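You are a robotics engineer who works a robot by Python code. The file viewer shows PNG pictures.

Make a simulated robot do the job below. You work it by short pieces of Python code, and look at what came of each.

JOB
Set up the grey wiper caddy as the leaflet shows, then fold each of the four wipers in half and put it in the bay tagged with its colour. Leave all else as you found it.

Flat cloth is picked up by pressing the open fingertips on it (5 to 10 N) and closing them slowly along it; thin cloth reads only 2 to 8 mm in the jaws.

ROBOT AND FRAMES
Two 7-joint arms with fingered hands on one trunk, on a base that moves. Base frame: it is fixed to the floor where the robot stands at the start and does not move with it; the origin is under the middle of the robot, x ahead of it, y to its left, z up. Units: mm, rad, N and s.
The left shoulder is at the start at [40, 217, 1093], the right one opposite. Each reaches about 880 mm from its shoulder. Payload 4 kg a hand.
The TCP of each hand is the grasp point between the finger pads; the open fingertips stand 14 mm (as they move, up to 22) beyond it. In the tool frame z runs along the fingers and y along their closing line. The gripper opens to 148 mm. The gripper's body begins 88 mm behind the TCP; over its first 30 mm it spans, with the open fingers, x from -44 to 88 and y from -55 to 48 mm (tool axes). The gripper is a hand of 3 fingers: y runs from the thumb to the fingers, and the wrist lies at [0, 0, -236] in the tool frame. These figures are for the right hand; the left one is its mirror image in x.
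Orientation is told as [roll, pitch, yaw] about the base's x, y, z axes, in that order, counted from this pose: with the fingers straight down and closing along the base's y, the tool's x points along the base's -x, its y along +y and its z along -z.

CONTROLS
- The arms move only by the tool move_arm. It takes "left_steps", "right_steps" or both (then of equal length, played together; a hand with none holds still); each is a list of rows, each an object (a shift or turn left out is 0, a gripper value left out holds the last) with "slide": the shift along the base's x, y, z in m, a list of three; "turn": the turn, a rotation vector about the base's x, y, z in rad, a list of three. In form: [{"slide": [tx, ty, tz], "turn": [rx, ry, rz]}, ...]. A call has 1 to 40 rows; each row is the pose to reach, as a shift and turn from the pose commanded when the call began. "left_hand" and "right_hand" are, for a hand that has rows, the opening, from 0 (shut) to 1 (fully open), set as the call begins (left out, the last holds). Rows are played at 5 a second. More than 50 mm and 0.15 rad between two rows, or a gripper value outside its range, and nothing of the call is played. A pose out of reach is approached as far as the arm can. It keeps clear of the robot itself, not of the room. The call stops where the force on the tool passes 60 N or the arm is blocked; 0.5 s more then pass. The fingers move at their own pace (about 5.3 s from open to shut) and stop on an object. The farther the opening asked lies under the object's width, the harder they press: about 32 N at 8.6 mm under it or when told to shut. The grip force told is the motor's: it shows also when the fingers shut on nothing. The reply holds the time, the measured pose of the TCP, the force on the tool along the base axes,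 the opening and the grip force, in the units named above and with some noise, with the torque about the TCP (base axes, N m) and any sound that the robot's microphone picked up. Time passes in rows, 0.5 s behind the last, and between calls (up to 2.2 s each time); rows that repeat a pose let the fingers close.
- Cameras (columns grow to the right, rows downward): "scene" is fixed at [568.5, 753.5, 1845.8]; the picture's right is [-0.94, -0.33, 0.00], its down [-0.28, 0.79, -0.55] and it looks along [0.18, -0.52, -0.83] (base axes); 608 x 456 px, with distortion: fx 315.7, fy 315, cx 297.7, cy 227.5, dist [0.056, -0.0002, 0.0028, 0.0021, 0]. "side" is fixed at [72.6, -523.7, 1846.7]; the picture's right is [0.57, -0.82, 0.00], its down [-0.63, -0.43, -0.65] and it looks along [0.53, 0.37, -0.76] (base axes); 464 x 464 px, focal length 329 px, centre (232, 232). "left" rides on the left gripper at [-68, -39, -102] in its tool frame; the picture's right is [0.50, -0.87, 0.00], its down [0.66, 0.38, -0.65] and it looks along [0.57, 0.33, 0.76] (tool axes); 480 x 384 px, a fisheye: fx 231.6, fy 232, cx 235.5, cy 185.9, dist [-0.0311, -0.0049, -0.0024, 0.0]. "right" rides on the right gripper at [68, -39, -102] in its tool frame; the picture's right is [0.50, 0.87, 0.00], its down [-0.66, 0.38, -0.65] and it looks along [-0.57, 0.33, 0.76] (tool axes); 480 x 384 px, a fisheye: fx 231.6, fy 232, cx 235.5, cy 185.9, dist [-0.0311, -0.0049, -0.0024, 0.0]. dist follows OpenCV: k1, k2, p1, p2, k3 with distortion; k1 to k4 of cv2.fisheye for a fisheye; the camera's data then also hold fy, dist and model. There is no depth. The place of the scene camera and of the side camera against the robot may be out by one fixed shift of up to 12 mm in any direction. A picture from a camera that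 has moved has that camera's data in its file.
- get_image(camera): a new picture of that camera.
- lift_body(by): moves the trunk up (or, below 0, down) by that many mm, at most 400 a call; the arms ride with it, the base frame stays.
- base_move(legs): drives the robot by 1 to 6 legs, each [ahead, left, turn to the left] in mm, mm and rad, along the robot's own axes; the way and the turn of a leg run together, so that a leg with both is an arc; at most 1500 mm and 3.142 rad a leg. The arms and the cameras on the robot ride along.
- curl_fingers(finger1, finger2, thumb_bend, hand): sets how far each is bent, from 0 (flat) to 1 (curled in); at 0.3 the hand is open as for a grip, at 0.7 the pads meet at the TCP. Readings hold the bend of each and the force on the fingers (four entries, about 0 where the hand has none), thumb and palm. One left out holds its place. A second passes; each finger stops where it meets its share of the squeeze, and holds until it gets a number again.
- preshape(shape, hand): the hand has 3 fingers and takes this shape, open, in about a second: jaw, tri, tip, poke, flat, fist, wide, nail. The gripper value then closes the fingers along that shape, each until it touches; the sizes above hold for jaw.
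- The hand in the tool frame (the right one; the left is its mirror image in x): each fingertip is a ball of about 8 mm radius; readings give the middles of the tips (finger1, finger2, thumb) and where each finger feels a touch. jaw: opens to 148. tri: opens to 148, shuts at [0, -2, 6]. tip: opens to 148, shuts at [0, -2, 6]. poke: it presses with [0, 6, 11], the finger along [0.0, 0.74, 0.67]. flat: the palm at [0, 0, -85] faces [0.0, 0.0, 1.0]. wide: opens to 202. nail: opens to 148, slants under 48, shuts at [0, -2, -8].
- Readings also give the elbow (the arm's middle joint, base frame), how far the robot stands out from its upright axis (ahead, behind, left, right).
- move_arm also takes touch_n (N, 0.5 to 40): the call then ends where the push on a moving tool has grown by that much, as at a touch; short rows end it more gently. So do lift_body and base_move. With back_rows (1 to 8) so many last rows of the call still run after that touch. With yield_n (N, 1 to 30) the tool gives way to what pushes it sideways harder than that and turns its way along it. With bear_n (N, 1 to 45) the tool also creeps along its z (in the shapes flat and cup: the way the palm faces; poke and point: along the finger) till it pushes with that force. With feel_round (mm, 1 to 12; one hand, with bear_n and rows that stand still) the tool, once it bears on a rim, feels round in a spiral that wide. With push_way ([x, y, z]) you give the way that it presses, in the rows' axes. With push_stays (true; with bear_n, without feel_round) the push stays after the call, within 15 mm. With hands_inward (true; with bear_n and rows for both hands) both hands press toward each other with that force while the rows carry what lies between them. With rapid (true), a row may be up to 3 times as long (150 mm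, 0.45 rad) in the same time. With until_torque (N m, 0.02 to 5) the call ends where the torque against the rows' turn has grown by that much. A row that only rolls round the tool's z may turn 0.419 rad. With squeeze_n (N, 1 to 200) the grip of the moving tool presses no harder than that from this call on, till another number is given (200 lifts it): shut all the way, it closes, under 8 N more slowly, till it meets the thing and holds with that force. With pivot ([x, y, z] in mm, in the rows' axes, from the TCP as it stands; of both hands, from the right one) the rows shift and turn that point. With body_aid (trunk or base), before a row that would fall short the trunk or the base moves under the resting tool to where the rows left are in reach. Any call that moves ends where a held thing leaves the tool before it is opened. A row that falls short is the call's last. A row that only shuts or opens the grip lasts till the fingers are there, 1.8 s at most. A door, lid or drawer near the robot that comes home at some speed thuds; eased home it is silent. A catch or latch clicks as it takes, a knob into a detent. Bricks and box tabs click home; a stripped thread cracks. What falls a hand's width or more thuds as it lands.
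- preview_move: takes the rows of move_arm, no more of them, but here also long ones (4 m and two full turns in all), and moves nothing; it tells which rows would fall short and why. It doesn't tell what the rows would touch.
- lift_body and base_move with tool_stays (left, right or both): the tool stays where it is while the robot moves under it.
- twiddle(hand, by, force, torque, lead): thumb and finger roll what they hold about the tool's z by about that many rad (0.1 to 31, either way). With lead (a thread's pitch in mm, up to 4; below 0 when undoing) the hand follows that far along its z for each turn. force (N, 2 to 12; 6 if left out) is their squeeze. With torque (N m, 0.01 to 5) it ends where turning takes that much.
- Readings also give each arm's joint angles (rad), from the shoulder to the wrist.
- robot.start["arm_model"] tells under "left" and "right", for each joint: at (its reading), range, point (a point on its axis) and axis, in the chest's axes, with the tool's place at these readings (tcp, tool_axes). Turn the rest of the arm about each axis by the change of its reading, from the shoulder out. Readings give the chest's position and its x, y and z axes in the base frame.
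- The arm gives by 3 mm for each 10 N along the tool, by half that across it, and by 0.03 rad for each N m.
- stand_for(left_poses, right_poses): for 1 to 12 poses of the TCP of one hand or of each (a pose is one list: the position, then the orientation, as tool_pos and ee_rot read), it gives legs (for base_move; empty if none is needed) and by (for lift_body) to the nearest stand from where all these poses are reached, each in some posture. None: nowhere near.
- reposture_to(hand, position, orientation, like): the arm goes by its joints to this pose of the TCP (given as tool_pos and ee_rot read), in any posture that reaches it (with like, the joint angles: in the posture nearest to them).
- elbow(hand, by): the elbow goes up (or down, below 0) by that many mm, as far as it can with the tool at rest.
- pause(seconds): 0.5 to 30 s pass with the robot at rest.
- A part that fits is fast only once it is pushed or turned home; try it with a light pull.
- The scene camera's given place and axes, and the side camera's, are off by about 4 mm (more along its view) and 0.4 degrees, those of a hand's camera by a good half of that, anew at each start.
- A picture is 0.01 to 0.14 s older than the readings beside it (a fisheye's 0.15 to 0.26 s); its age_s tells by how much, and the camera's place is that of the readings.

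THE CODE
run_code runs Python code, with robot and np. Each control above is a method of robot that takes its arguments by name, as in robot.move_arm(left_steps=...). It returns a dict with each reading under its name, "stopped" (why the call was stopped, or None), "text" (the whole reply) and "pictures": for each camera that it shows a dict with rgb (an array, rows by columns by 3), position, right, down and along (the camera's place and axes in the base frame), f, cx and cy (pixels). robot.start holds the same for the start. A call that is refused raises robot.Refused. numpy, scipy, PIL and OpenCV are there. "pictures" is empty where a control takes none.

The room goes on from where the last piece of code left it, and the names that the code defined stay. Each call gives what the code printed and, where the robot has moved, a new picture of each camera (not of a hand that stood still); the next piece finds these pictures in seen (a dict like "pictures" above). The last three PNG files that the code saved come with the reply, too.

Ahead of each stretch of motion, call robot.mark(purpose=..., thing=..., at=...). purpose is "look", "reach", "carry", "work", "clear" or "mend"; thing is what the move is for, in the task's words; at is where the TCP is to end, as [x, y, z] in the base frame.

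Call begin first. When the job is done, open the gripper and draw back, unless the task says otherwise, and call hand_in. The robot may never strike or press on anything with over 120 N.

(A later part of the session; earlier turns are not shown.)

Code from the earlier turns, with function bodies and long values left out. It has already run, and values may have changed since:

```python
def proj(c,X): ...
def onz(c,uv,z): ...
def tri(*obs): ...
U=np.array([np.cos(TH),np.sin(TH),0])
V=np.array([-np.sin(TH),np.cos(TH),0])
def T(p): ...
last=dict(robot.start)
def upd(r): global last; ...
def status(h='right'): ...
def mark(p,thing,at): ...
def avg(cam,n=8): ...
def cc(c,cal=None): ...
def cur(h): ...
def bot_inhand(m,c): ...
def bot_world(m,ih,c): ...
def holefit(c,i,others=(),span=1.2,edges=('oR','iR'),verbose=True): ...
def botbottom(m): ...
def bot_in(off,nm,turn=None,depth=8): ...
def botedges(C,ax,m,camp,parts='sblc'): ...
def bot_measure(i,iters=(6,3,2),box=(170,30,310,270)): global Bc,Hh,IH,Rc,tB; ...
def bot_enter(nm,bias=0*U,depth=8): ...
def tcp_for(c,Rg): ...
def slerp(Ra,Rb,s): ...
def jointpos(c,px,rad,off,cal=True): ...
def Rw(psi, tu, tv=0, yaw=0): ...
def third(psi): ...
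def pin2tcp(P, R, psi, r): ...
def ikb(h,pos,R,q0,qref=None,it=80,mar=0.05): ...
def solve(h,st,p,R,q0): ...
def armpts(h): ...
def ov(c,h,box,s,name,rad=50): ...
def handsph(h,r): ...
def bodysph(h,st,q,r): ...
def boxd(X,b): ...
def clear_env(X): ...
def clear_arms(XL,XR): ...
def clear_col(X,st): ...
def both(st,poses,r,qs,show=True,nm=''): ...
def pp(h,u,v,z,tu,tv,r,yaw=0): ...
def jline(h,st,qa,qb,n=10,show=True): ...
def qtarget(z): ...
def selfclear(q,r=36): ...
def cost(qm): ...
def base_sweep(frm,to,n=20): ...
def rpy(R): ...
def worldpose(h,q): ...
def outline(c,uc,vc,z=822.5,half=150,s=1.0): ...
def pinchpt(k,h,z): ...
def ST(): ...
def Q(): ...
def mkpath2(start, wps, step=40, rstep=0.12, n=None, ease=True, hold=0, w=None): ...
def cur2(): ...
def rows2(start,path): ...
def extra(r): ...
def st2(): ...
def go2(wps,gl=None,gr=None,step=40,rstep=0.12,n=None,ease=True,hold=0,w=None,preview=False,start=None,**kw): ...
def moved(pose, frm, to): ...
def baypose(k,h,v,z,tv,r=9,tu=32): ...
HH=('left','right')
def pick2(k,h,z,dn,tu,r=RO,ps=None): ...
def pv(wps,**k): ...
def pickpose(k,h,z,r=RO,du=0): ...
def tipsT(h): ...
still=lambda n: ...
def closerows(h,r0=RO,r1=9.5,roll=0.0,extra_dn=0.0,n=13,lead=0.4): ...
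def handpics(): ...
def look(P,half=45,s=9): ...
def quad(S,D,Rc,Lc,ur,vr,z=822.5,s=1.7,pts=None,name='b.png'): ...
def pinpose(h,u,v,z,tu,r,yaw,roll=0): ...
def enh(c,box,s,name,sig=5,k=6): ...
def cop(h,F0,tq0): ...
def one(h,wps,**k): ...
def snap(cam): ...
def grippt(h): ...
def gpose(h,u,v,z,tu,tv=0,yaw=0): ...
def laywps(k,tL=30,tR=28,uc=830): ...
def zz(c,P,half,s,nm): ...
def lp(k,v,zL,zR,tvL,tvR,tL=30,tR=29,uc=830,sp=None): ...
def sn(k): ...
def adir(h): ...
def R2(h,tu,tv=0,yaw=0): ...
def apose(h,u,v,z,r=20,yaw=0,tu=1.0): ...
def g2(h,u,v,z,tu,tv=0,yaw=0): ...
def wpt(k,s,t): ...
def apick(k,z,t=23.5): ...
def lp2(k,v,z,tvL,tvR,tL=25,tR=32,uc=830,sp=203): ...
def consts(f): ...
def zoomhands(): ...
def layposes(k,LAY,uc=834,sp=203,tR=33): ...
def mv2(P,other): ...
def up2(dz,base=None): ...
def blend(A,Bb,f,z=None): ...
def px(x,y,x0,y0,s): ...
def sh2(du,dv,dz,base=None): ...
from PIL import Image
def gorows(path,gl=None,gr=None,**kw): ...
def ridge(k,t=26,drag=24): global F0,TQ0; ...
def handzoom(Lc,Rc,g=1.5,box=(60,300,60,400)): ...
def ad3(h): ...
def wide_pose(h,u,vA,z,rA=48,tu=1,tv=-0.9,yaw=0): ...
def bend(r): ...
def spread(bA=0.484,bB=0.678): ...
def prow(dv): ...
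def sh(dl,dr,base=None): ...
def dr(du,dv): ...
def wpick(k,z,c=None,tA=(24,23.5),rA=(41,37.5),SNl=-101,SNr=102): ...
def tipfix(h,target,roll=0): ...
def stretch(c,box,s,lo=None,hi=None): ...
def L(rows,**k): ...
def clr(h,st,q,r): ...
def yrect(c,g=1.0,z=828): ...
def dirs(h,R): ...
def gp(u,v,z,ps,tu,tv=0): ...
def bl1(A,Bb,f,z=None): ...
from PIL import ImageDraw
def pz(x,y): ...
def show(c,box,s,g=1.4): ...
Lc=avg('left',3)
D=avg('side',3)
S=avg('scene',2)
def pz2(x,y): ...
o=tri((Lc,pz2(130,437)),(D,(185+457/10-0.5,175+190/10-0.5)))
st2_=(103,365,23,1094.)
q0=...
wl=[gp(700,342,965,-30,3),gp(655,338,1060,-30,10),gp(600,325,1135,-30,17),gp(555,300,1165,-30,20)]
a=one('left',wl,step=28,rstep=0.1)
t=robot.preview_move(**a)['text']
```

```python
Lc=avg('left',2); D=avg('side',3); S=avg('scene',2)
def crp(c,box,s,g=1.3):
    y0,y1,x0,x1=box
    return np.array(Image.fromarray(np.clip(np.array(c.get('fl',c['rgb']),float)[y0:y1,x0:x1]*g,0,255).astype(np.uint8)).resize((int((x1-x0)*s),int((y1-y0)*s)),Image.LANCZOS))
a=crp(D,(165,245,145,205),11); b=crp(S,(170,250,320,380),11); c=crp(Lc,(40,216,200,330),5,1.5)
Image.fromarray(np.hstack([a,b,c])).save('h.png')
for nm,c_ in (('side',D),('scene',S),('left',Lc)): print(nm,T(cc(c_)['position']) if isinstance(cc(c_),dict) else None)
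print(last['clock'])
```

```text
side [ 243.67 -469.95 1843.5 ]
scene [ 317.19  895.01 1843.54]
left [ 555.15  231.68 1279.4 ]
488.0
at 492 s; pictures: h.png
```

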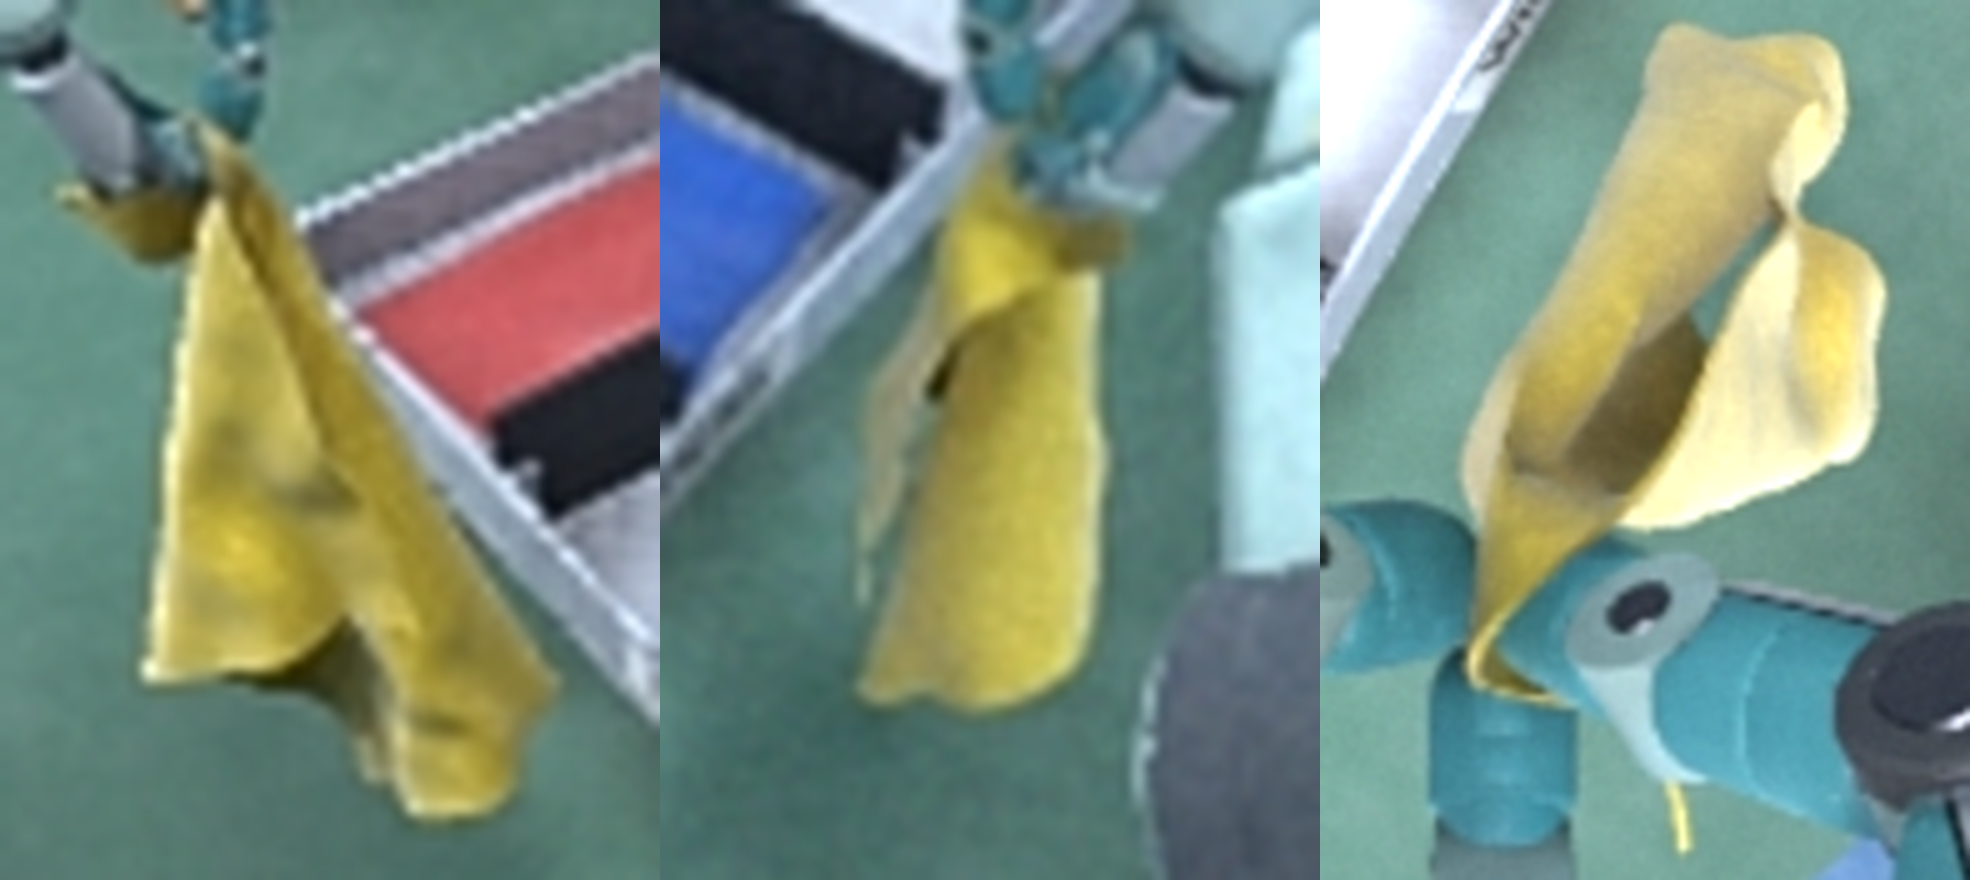

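```python
Lc=avg('left',4); D=avg('side',8); S=avg('scene',8); Rc=avg('right',2)
a=crp(D,(165,245,145,205),11); b=crp(S,(170,250,320,380),11); c=crp(Lc,(40,216,200,330),5,1.4)
Image.fromarray(np.hstack([a,b,c])).save('h.png')
Image.fromarray(crp(Rc,(0,384,0,480),2,1.1)).save('b.png')
```

```text
at 492 s; pictures: h.png, b.png
```

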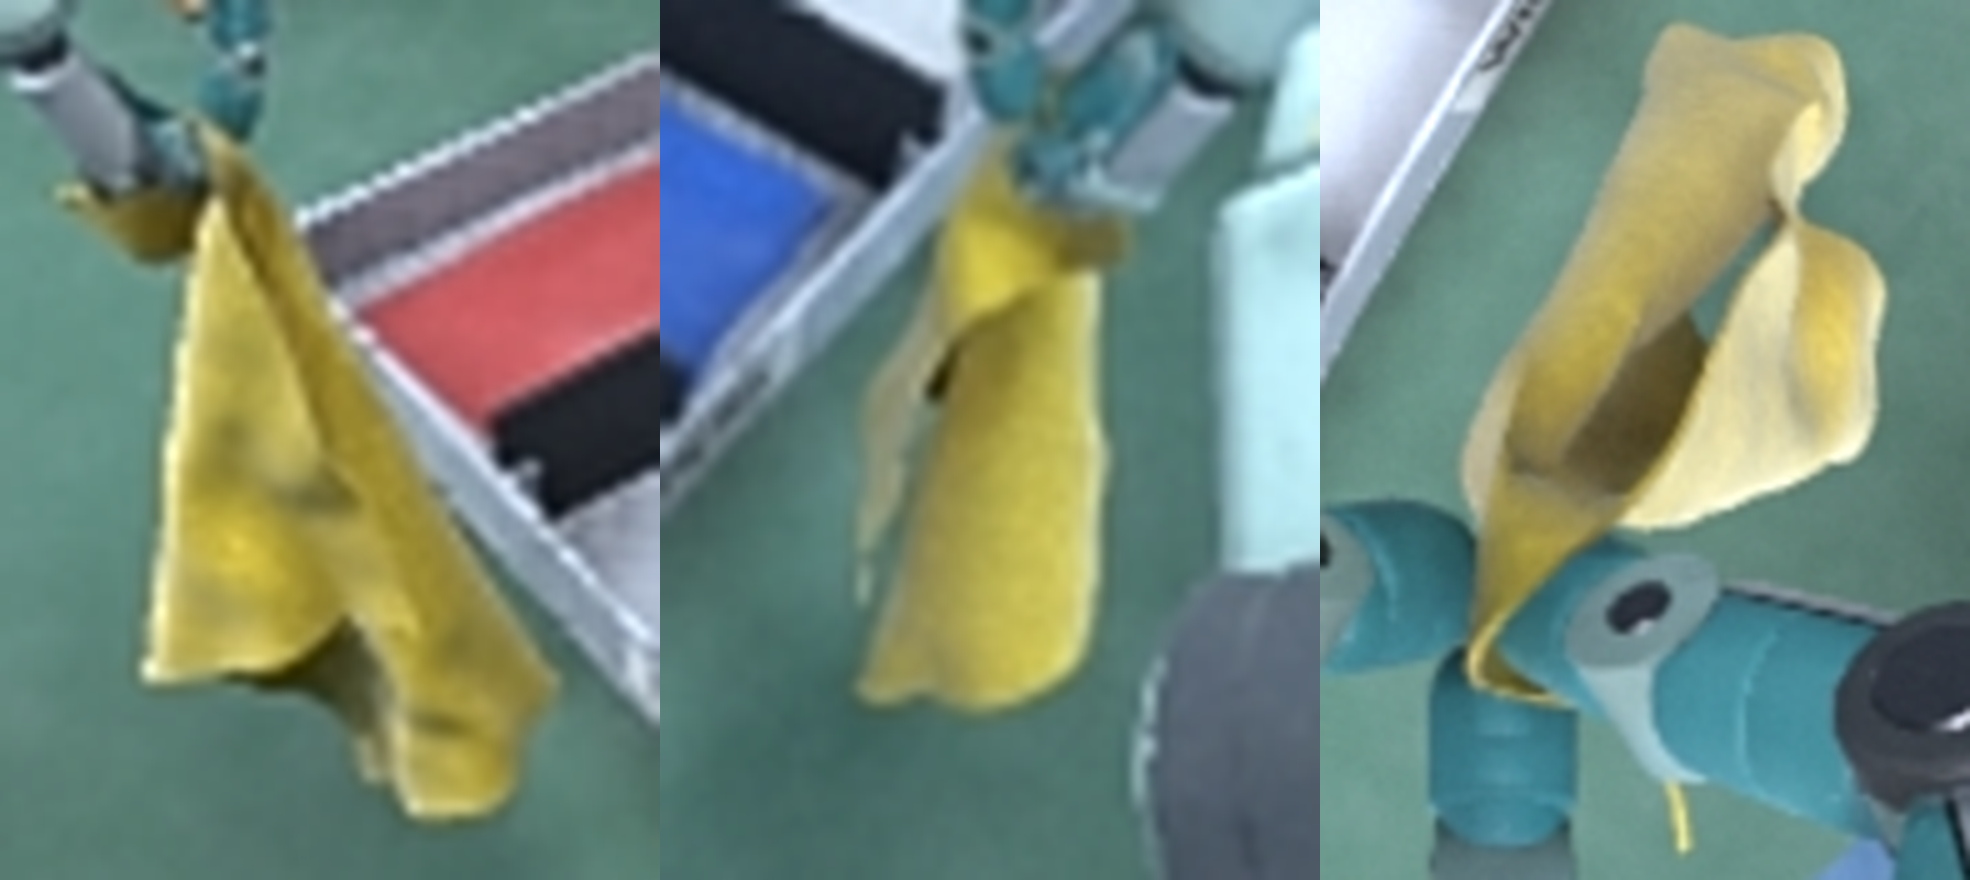

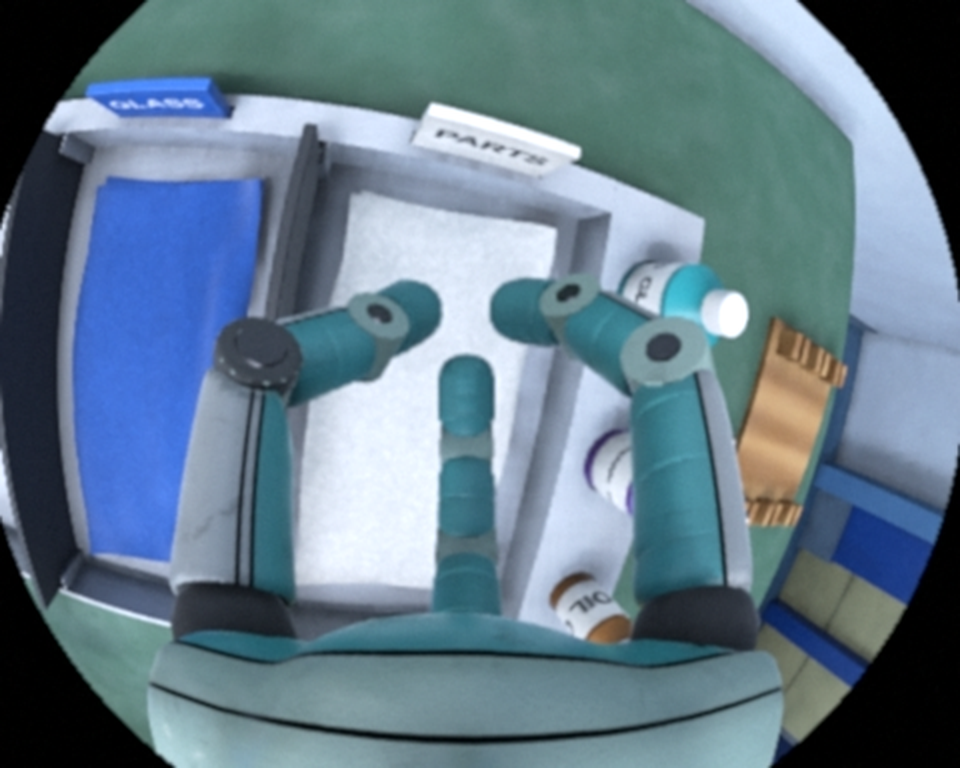

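```python
def pD(x,y): return (145+(x+0.5)/11-0.5,165+(y+0.5)/11-0.5)
def pS(x,y): return (320+(x-660+0.5)/11-0.5,170+(y+0.5)/11-0.5)
def pL(x,y): return (200+(x-1320+0.5)/5-0.5,40+(y+0.5)/5-0.5)
dd={'d1':(148,678),'d2':(555,690),'d3':(415,815),'d3b':(500,805),'d4':(372,780),'d5':(345,620)}
ss={'s1':(865,602),'s2':(862,695),'s3':(985,712),'s4':(1090,650),'s5':(870,400)}
ll={'l1':(1675,28),'l2':(1825,40),'l3':(1688,315),'l4':(1880,270),'l5':(1850,460),'l6':(1790,215),'l7':(1625,525),'l8':(1465,470),'l9':(1812,105)}
import itertools
for kd,pd in dd.items():
    for kl,pl in ll.items():
        X,res=tri((D,pD(*pd)),(Lc,pL(*pl))); e=max(np.linalg.norm(x) for x in res)
        if e<1.3:
            q=np.ravel(proj(S,X)); print(kd,kl,T(X).round(0),'err %.1f'%e,'scene px',((q[0]-320+.5)*11+660).round(0),((q[1]-170+.5)*11).round(0),'dist %.0f'%np.linalg.norm(T(X)-[555,300,1165]))
def mask(c):
    a=np.array(c['fl'],float); return ((a[...,0]+a[...,1])/2-a[...,2]>22)&(a[...,0]>a[...,1]*0.88)
ms=[mask(c) for c in (D,S,Lc)]
us=np.arange(470,650,2.); vs=np.arange(390,210,-2.)
tiles=[]
for z in (1100,1050,1000,975,950,925,900,880):
    uu,vv=np.meshgrid(us[::-1],vs,indexing='ij'); Pw=uu[...,None]*U+vv[...,None]*V+np.array([0,0,z]); Pw=Pw.reshape(-1,3)
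    cnt=[]
    for c,m in zip((D,S,Lc),ms):
        q=np.array(proj(c,Pw)); x=np.clip(q[:,0].round().astype(int),0,m.shape[1]-1); y=np.clip(q[:,1].round().astype(int),0,m.shape[0]-1); cnt.append(m[y,x].reshape(uu.shape))
    t_=(np.stack(cnt,-1)*80).astype(np.uint8); t_[np.all(cnt,0)]=255
    im=Image.fromarray(t_).resize((360,360),Image.NEAREST); dr=ImageDraw.Draw(im); dr.text((5,5),str(z),fill='yellow')
    x=(390-300)*2; y=(648-555)*2; dr.ellipse([x-3,y-3,x+3,y+3],outline='red'); tiles.append(np.array(im))
Image.fromarray(np.vstack([np.hstack(tiles[:4]),np.hstack(tiles[4:])])).save('b.png')
```

```text
d3 l6 [560. 269. 882.] err 0.1 scene px 953.0 596.0 dist 285
d3b l9 [574. 233. 912.] err 0.4 scene px 988.0 452.0 dist 262
d4 l3 [571. 329. 836.] err 0.8 scene px 812.0 773.0 dist 331
d5 l3 [565. 306. 946.] err 0.7 scene px 902.0 551.0 dist 219
at 492 s; pictures: b.png
```

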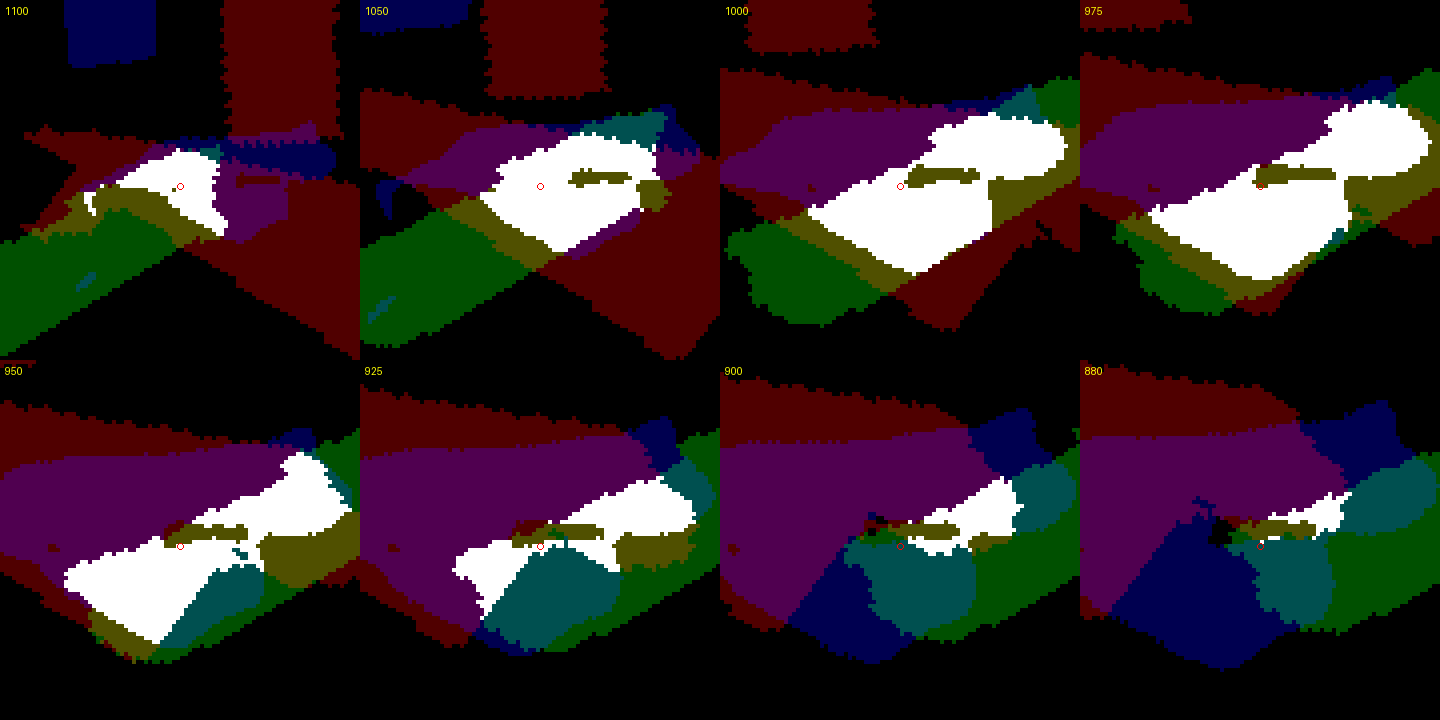

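```python
tgt=gp(640,165,985,90,-17,28)
p0=cur('right')
wl=[bl1(p0,tgt,0.5,1010),tgt]
q0={h:np.array(last[h+'_joint angles']) for h in HH}
for w_ in wl: q0=both(ST(),{'left':cur('left'),'right':w_},30,q0)
a=one('right',wl,step=36,rstep=0.12)
t=robot.preview_move(**a)['text']; print(t[:200],len(a['right_steps']))
```

```text
left e 0 sw 486 [ 2.4   0.29 -1.73  1.65 -1.65  1.79 -1.48] elb [ 346.  545. 1358.] ('div1', np.float64(299.3)) col 279.7
    right e 0 sw 615 [ 1.92  0.35 -1.87  0.82 -1.87  2.   -0.78] elb [ 517.  -44. 1208.] ('div0', np.float64(103.6)) col 338.8
     arms (np.float64(181.3), 34, 40)
    left e 0 sw 486 [ 2.4   0.29 -1.73  1.65 -1.65  1.79 -1.48] elb [ 346.  545. 1358.] ('div1', np.float64(299.3)) col 279.7
    right e 0 sw 549 [ 1.7   0.6  -1.49  1.31 -1.58  1.91  0.21] elb [ 509. -130. 1139.] ('div1', np.float64(102.8)) col 269.4
     arms (np.float64(144.2), 0, 26)
every row is in reach
right fingertips at the last pose, as now bent (base frame): [[647.0, -58.0, 980.0], [655.0, -33.0, 993.0], [674.0, -49.0, 980.0]] 16
at 492 s; pictures: scene, side
```

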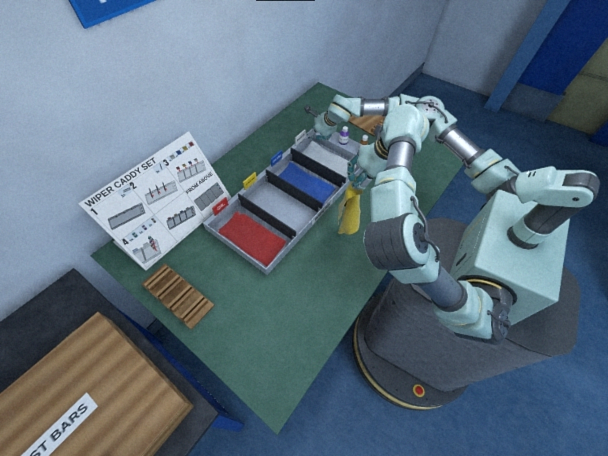

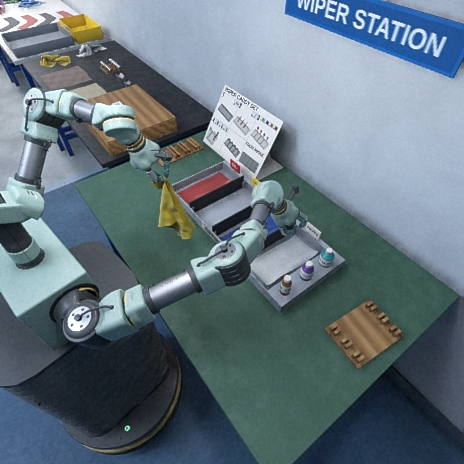

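```python
tgt=gp(640,165,1003,90,-17,28)
a=one('right',[bl1(p0,tgt,0.5,1012),tgt],step=36,rstep=0.12)
mark('mend','yellow wiper (reach for its second corner)',tgt[0])
r=robot.move_arm(**a,right_hand=48/148); upd(r); extra(r); status('right')
Rc=avg('right',5)
Image.fromarray(crp(Rc,(0,340,40,440),3.4,1.1)).save('h.png'); Rc1=Rc
print(T(cc(Rc)['position']))
```

```text
right t 496.2 T [ 642.3  160.8 1006.8] zdir [-0.29  0.45 -0.84] ydir [-0.95 -0.14  0.26] F [0.9 1.  3. ] tq [-0.39 -0.03  0.11] gap 48.5 gf 0.0 stop None
   q [ 1.75  0.62 -1.5   1.35 -1.55  1.92  0.24] elb [ 509. -136. 1152.] tips [[27.7, 16.0, 5.9], [-26.8, 15.5, 5.4], [0.2, -31.9, 6.2]] stand [108.3 216.2   7.6] chestz 1094.2
[ 709.97   58.16 1050.38]
at 496 s; pictures: scene, right, side, h.png
```

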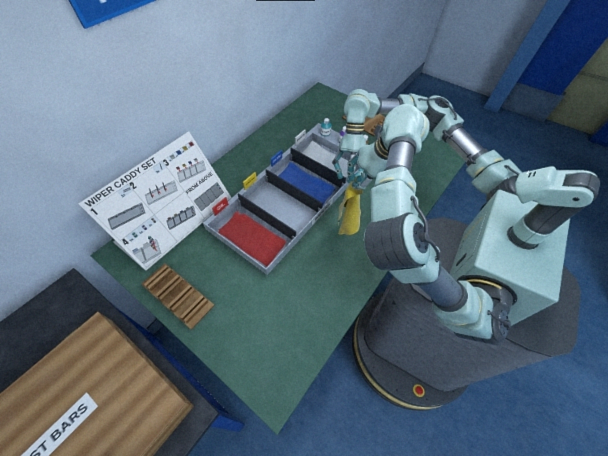

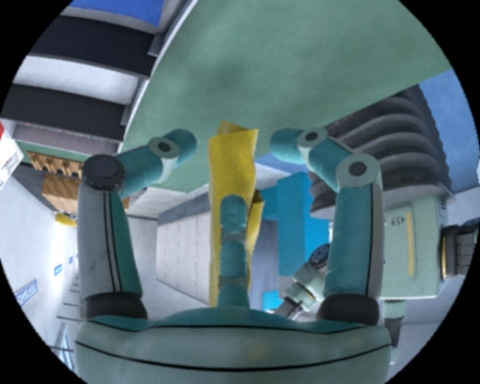

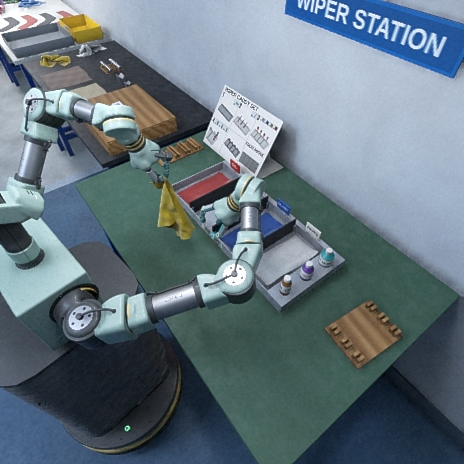

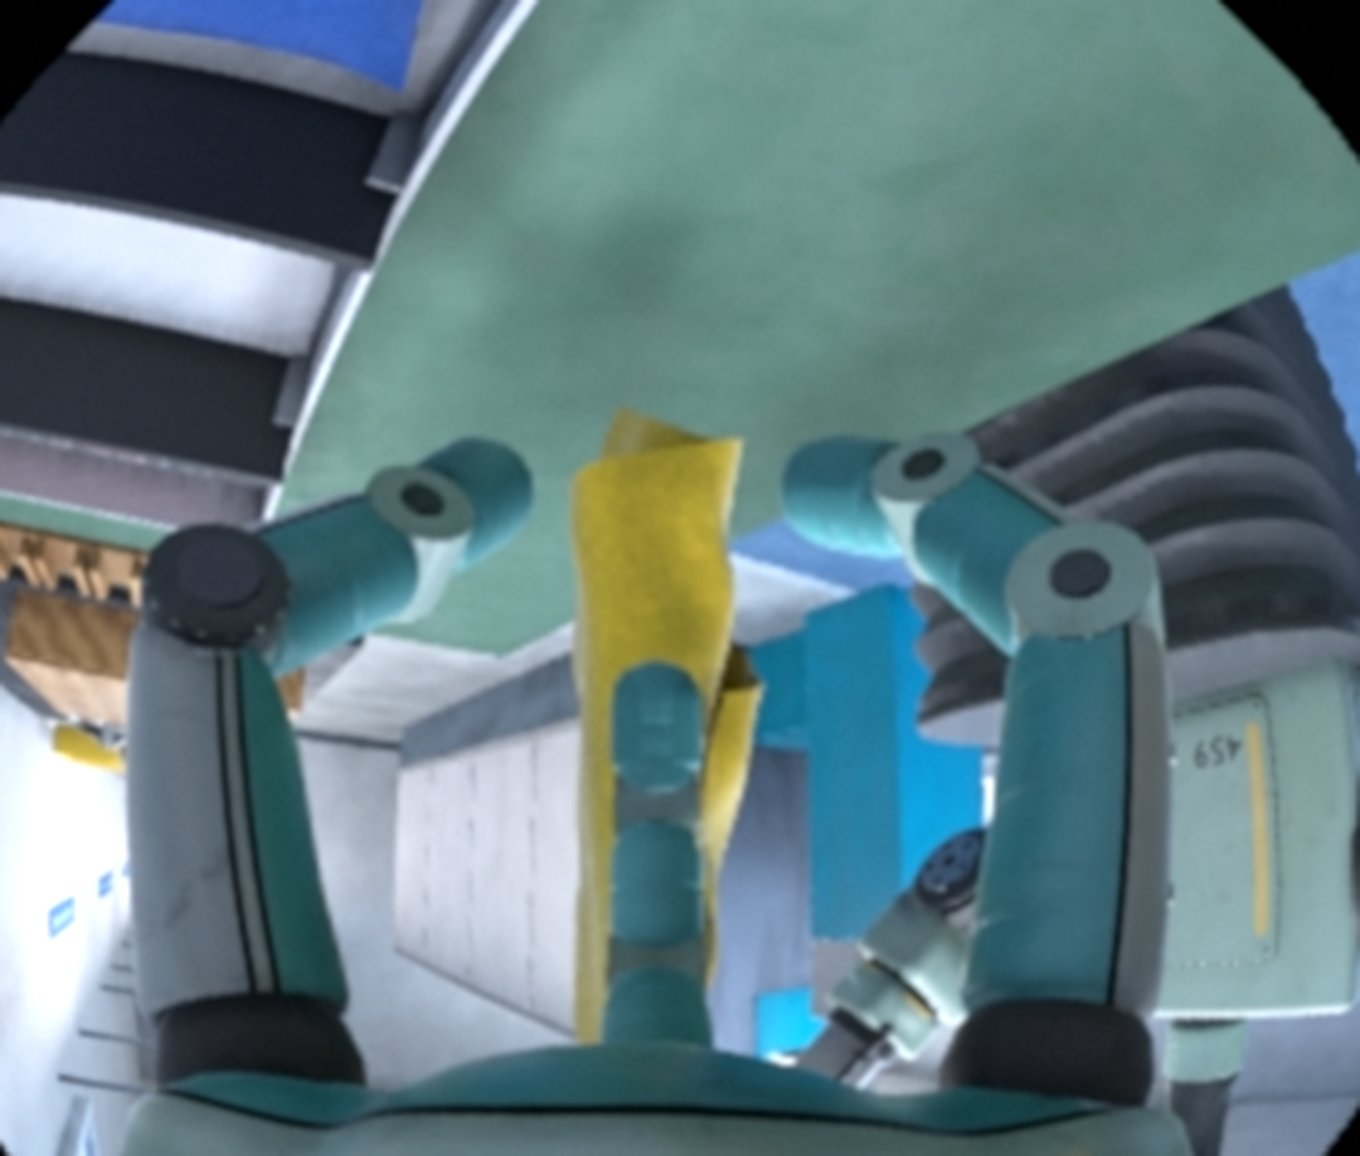

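```python
Lc=avg('left',4); D=avg('side',6); S=avg('scene',8)
def ann(c,box,s,g,rays):
    y0,y1,x0,x1=box; im=Image.fromarray(crp(c,box,s,g)); dr=ImageDraw.Draw(im)
    for (cam,px_),col in zip(rays,['red','blue','magenta','cyan']):
        for z in range(900,1011,10):
            X=onz(cam,px_,z); q=np.ravel(proj(c,X)); x=(q[0]-x0+0.5)*s; y=(q[1]-y0+0.5)*s
            dr.ellipse([x-2,y-2,x+2,y+2],fill=col)
            if z%30==0: dr.text((x+4,y-4),str(z),fill=col)
    return np.array(im)
rays=[(S,pS(862,695)),(S,pS(985,712)),(S,pS(1090,650))]
for z in (930,950,960,970,980): print(z,[ (T(onz(c,p,z)).round(0),np.linalg.norm(T(onz(c,p,z))-[555,300,1165]).round(0)) for c,p in rays])
a=ann(D,(165,245,145,205),11,1.3,rays); c=ann(Lc,(40,216,200,330),5,1.4,rays); b=ann(Rc1,(100,320,190,290),4,1.1,rays)
Image.fromarray(np.hstack([a,c,b])).save('h.png')
Image.fromarray(crp(S,(175,245,325,375),15,1.4)).save('b.png')
```

```text
930 [(array([549., 349., 930.]), np.float64(240.0)), (array([515., 331., 930.]), np.float64(240.0)), (array([502., 291., 930.]), np.float64(241.0))]
950 [(array([544., 361., 950.]), np.float64(224.0)), (array([511., 343., 950.]), np.float64(224.0)), (array([498., 304., 950.]), np.float64(223.0))]
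960 [(array([541., 367., 960.]), np.float64(216.0)), (array([508., 349., 960.]), np.float64(216.0)), (array([495., 311., 960.]), np.float64(214.0))]
970 [(array([538., 373., 970.]), np.float64(209.0)), (array([506., 355., 970.]), np.float64(209.0)), (array([493., 317., 970.]), np.float64(205.0))]
980 [(array([536., 379., 980.]), np.float64(202.0)), (array([504., 362., 980.]), np.float64(202.0)), (array([491., 324., 980.]), np.float64(197.0))]
at 496 s; pictures: h.png, b.png
```

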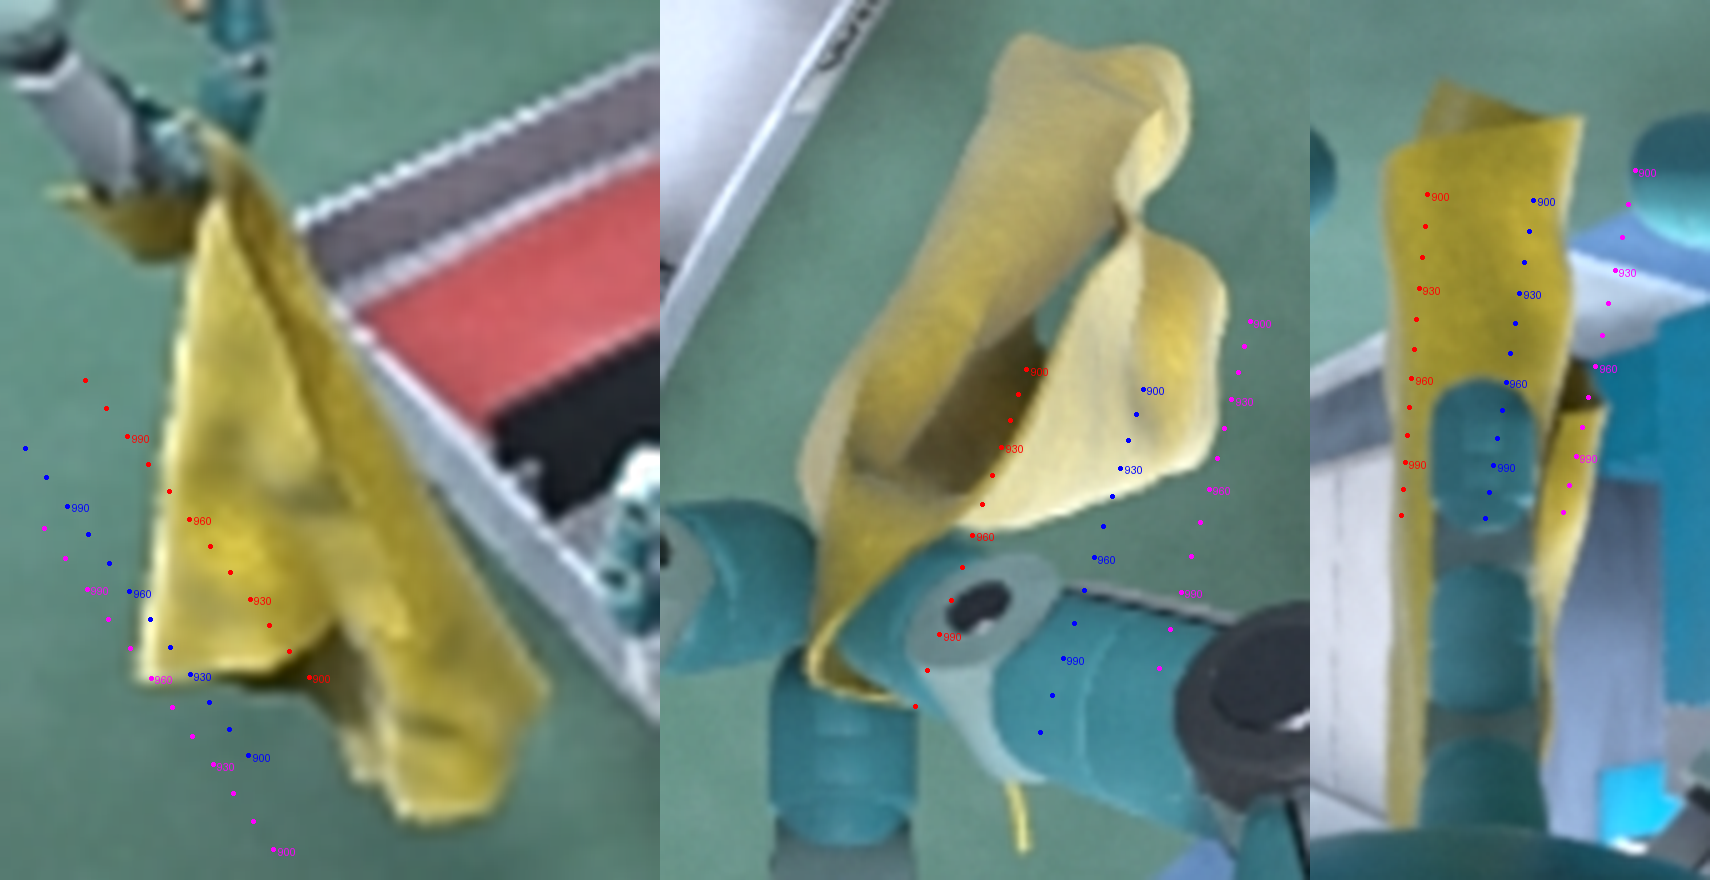

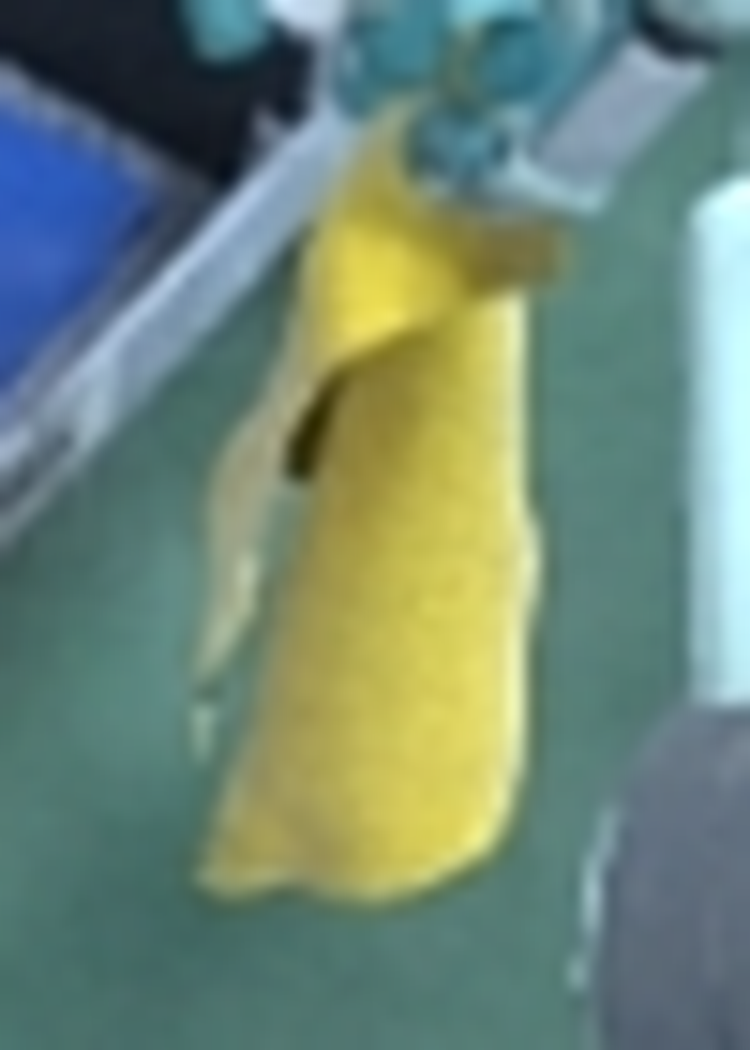

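```python
def pR(x,y): return (190+(x-1310+0.5)/4-0.5,100+(y+0.5)/4-0.5)
def pL2(x,y): return (200+(x-660+0.5)/5-0.5,40+(y+0.5)/5-0.5)
rr={'r0':(1442,78),'r1':(1388,158),'r2':(1583,117),'r3':(1608,407),'r4':(1572,357),'r5':(1562,412)}
dd={'d1':(138,682),'d2':(548,690),'d3':(405,818),'d3b':(492,812),'d4':(362,780),'d5':(335,622)}
ll={'l1':(1025,35),'l2':(1175,50),'l3':(1030,320),'l4':(1225,285),'l5':(1205,462),'l6':(1132,222),'l7':(960,527),'l8':(798,470),'l9':(1160,108)}
for kr,pr in rr.items():
    for cam,dic,f in ((D,dd,pD),(Lc,ll,pL2)):
        for k,p_ in dic.items():
            X,res=tri((Rc1,pR(*pr)),(cam,f(*p_))); e=max(np.linalg.norm(x) for x in res)
            if e<2.0 and 800<X[2]<1100:
                q=np.ravel(proj(S,X)); print(kr,k,T(X).round(0),'err %.1f'%e,'scene',((q[0]-325+.5)*15).round(0),((q[1]-175+.5)*15).round(0),'dist %.0f'%np.linalg.norm(T(X)-[555,300,1165]))
```

```text
r0 d4 [562. 314. 859.] err 0.8 scene 205.0 906.0 dist 307
r1 d1 [528. 423. 835.] err 0.3 scene 59.0 1345.0 dist 354
r2 d3 [549. 252. 903.] err 1.1 scene 412.0 667.0 dist 266
r2 d3b [569. 226. 920.] err 0.8 scene 410.0 518.0 dist 256
r2 l2 [578. 215. 930.] err 1.2 scene 410.0 445.0 dist 251
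r2 l5 [480. 333. 839.] err 0.4 scene 438.0 1179.0 dist 336
r3 l2 [ 572.  217. 1003.] err 0.3 scene 471.0 270.0 dist 183
r3 l4 [531. 260. 990.] err 1.8 scene 516.0 509.0 dist 181
r3 l5 [503. 299. 979.] err 1.7 scene 525.0 715.0 dist 194
r4 d1 [495. 322. 952.] err 1.7 scene 482.0 864.0 dist 222
r4 l9 [569. 232. 987.] err 1.1 scene 438.0 360.0 dist 191
r5 d5 [545. 269. 991.] err 0.0 scene 446.0 500.0 dist 177
r5 l6 [556. 258. 995.] err 1.8 scene 432.0 438.0 dist 175
at 496 s; pictures: none, as the robot has not moved
```

```python
def pS2(x,y): return (325+(x+0.5)/15-0.5,175+(y+0.5)/15-0.5)
rays=[(S,pS2(200,692)),(S,pS2(205,755)),(S,pS2(212,490)),(Lc,pL2(1025,35))]
for z in (890,910,930,950,1000): print(z,[ (T(onz(c,p,z)).round(0).tolist(),int(np.linalg.norm(T(onz(c,p,z))-[555,300,1165]))) for c,p in rays])
a=ann(D,(165,245,145,205),11,1.3,rays); c=ann(Lc,(40,216,200,330),5,1.4,rays); b=ann(Rc1,(100,320,180,280),4,1.1,rays)
Image.fromarray(np.hstack([a,c,b])).save('h.png')
```

```text
890 [([589.0, 281.0, 890.0], 277), ([578.0, 296.0, 890.0], 275), ([621.0, 228.0, 890.0], 292), ([622.0, 236.0, 890.0], 290)]
910 [([583.0, 294.0, 910.0], 256), ([572.0, 309.0, 910.0], 255), ([615.0, 242.0, 910.0], 268), ([618.0, 236.0, 910.0], 270)]
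930 [([577.0, 307.0, 930.0], 236), ([566.0, 321.0, 930.0], 236), ([608.0, 256.0, 930.0], 244), ([615.0, 236.0, 930.0], 250)]
950 [([571.0, 320.0, 950.0], 216), ([561.0, 334.0, 950.0], 217), ([601.0, 269.0, 950.0], 222), ([612.0, 235.0, 950.0], 231)]
1000 [([556.0, 352.0, 1000.0], 172), ([546.0, 365.0, 1000.0], 177), ([585.0, 304.0, 1000.0], 167), ([603.0, 235.0, 1000.0], 183)]
at 496 s; pictures: h.png
```

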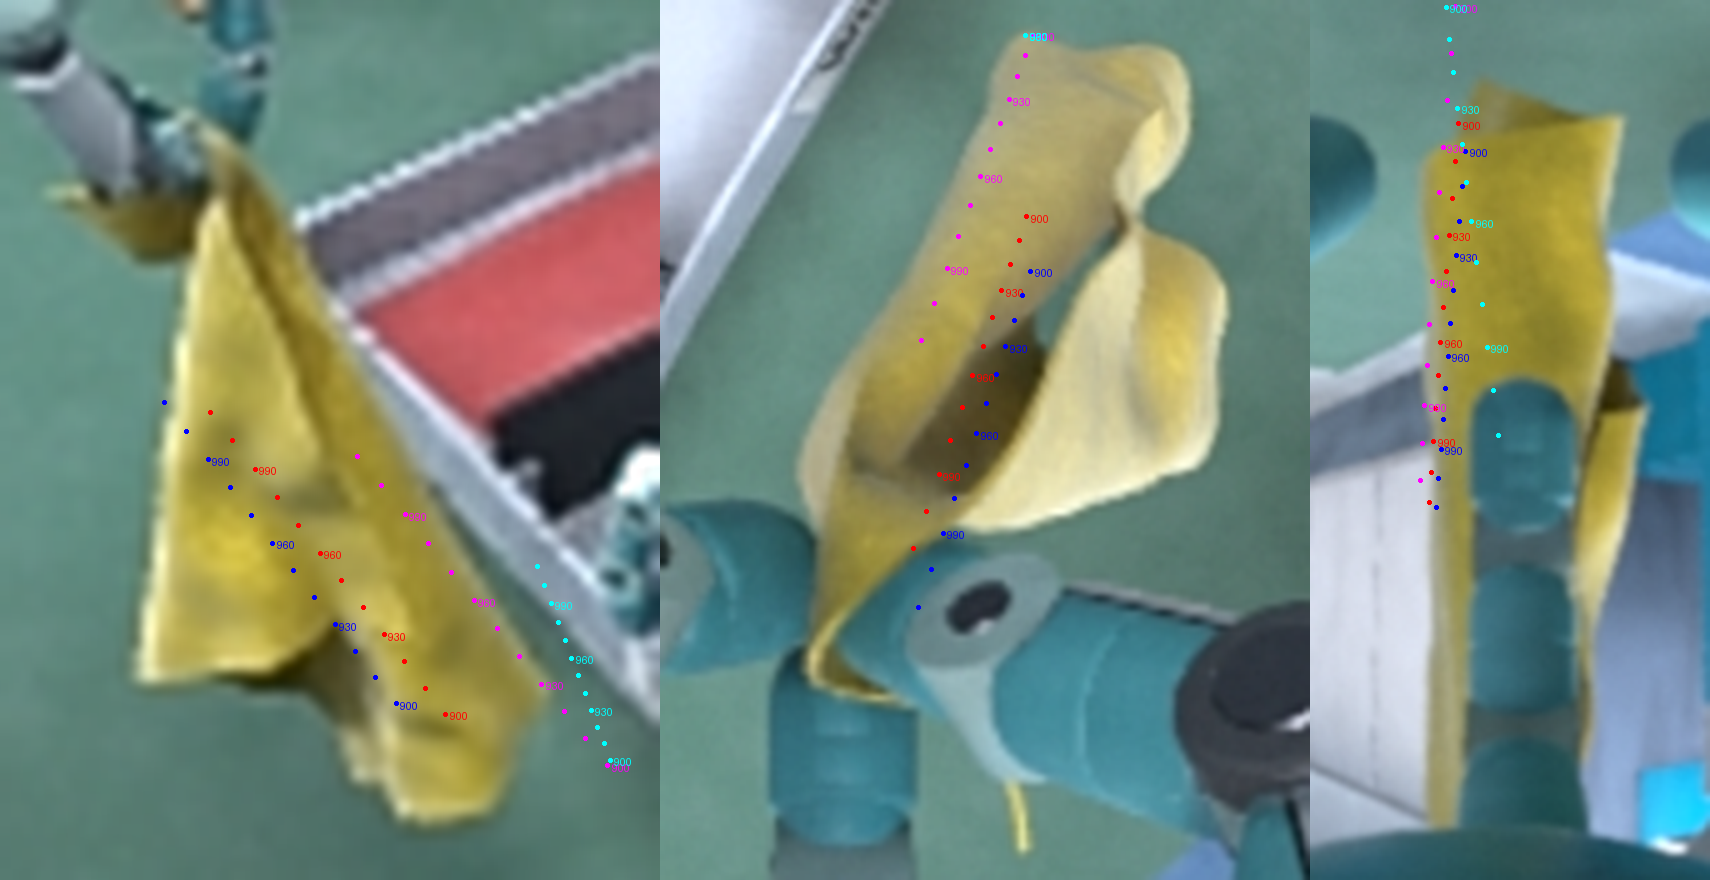

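```python
for nm,obs in (('r1',((Rc1,pR(1392,156)),(D,pD(548,690)),(Lc,pL2(1005,55)))),('r2',((Rc1,pR(1583,117)),(D,pD(492,812)),(Lc,pL2(1180,55))))):
    X,res=tri(*obs); print(nm,T(X).round(1),np.round(res,1).tolist())
tgt=gp(592,242,941,153,-20,26)
pre=gp(624,200,958,153,-20,26)
p0=cur('right')
print(dirs('right',tgt[1]))
for a_ in ((0.866,0.5),(-0.866,0.5),(0,-1)): print(T(tgt[0]+tgt[1]@np.array([a_[0]*44,a_[1]*44,6])).round(0))
q0={h:np.array(last[h+'_joint angles']) for h in HH}
for w_ in (pre,tgt): q0=both(ST(),{'left':cur('left'),'right':w_},44,q0)
mid=(bl1(p0,pre,0.45)[0],bl1(p0,pre,0.8)[1])
a=one('right',[mid,pre,tgt],step=22,rstep=0.13)
t=robot.preview_move(**a)['text']; print(t[:200],len(a['right_steps']))
```

```text
r1 [611.9 247.  936.6] [[3.1, -1.1], [1.4, -0.8], [0.9, 2.7]]
r2 [571.9 218.6 926.3] [[3.1, 0.1], [1.7, -0.4], [0.2, 3.5]]
[(0.51, -0.67), (-0.94, -0.2), (0.43, 0.87), (0.94, 0.19)]
[615. 212. 918.]
[551. 233. 954.]
[611. 280. 952.]
    left e 0 sw 486 [ 2.4   0.29 -1.73  1.65 -1.66  1.79 -1.48] elb [ 346.  545. 1358.] ('div1', np.float64(299.2)) col 272.4
    right e 0 sw 547 [ 1.66  0.52 -1.52  1.32 -1.56  1.87 -0.81] elb [ 519. -104. 1128.] ('front', np.float64(70.5)) col 233.6
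     arms (np.float64(147.8), 0, 30)
    left e 0 sw 486 [ 2.4   0.29 -1.73  1.65 -1.66  1.79 -1.48] elb [ 346.  545. 1358.] ('div1', np.float64(299.2)) col 272.4
    right e 0 sw 523 [ 1.61  0.49 -1.47  1.46 -1.57  1.75 -0.61] elb [ 524.  -91. 1112.] ('div1', np.float64(73.2)) col 206.6
     arms (np.float64(115.1), 0, 30)
every row is in reach
right fingertips at the last pose, as now bent (base frame): [[646.0, 18.0, 924.0], [607.0, 47.0, 950.0], [659.0, 66.0, 950.0]] 14
at 496 s; pictures: scene, side
```

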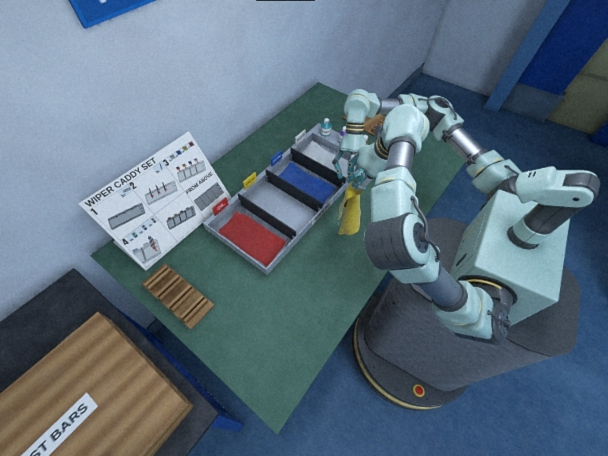

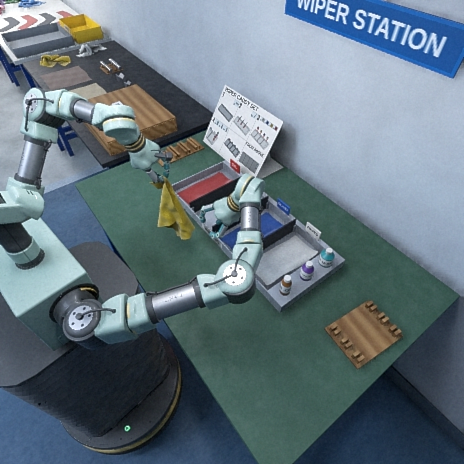

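```python
tgt=gp(591,241,946,153,-20,26); pre=gp(623,199,962,153,-20,26)
mid=(bl1(p0,pre,0.45)[0],bl1(p0,pre,0.8)[1])
a=one('right',[mid,pre,tgt],step=22,rstep=0.13)
mark('mend','yellow wiper (grip its opposite edge)',tgt[0])
r=robot.move_arm(**a,right_hand=72/148); upd(r); extra(r); status('right'); print(tipsT('right'))
Rc=avg('right',3); Lc=avg('left',2); D=avg('side',2)
Image.fromarray(np.hstack([crp(Rc,(40,300,90,390),3.4,1.1)[:880],crp(Lc,(10,186,200,350),5,1.4)[:880]])).save('h.png')
```

```text
right t 499.6 T [593.2 240.4 951.5] zdir [-0.34  0.42 -0.84] ydir [-0.43 -0.87 -0.25] F [0.9 1.5 2.9] tq [-0.44 -0.04  0.13] gap 71.8 gf 0.0 stop None
   q [ 1.62  0.51 -1.45  1.52 -1.57  1.74 -0.55] elb [ 528.  -98. 1114.] tips [[37.7, 21.4, 4.9], [-37.4, 22.1, 5.7], [0.0, -43.8, 4.8]] stand [108.3 216.2   7.6] chestz 1094.2
[[613.9 213.4 924.1]
 [550.5 234.1 958.7]
 [610.5 280.3 958.5]]
at 500 s; pictures: scene, right, side, h.png
```

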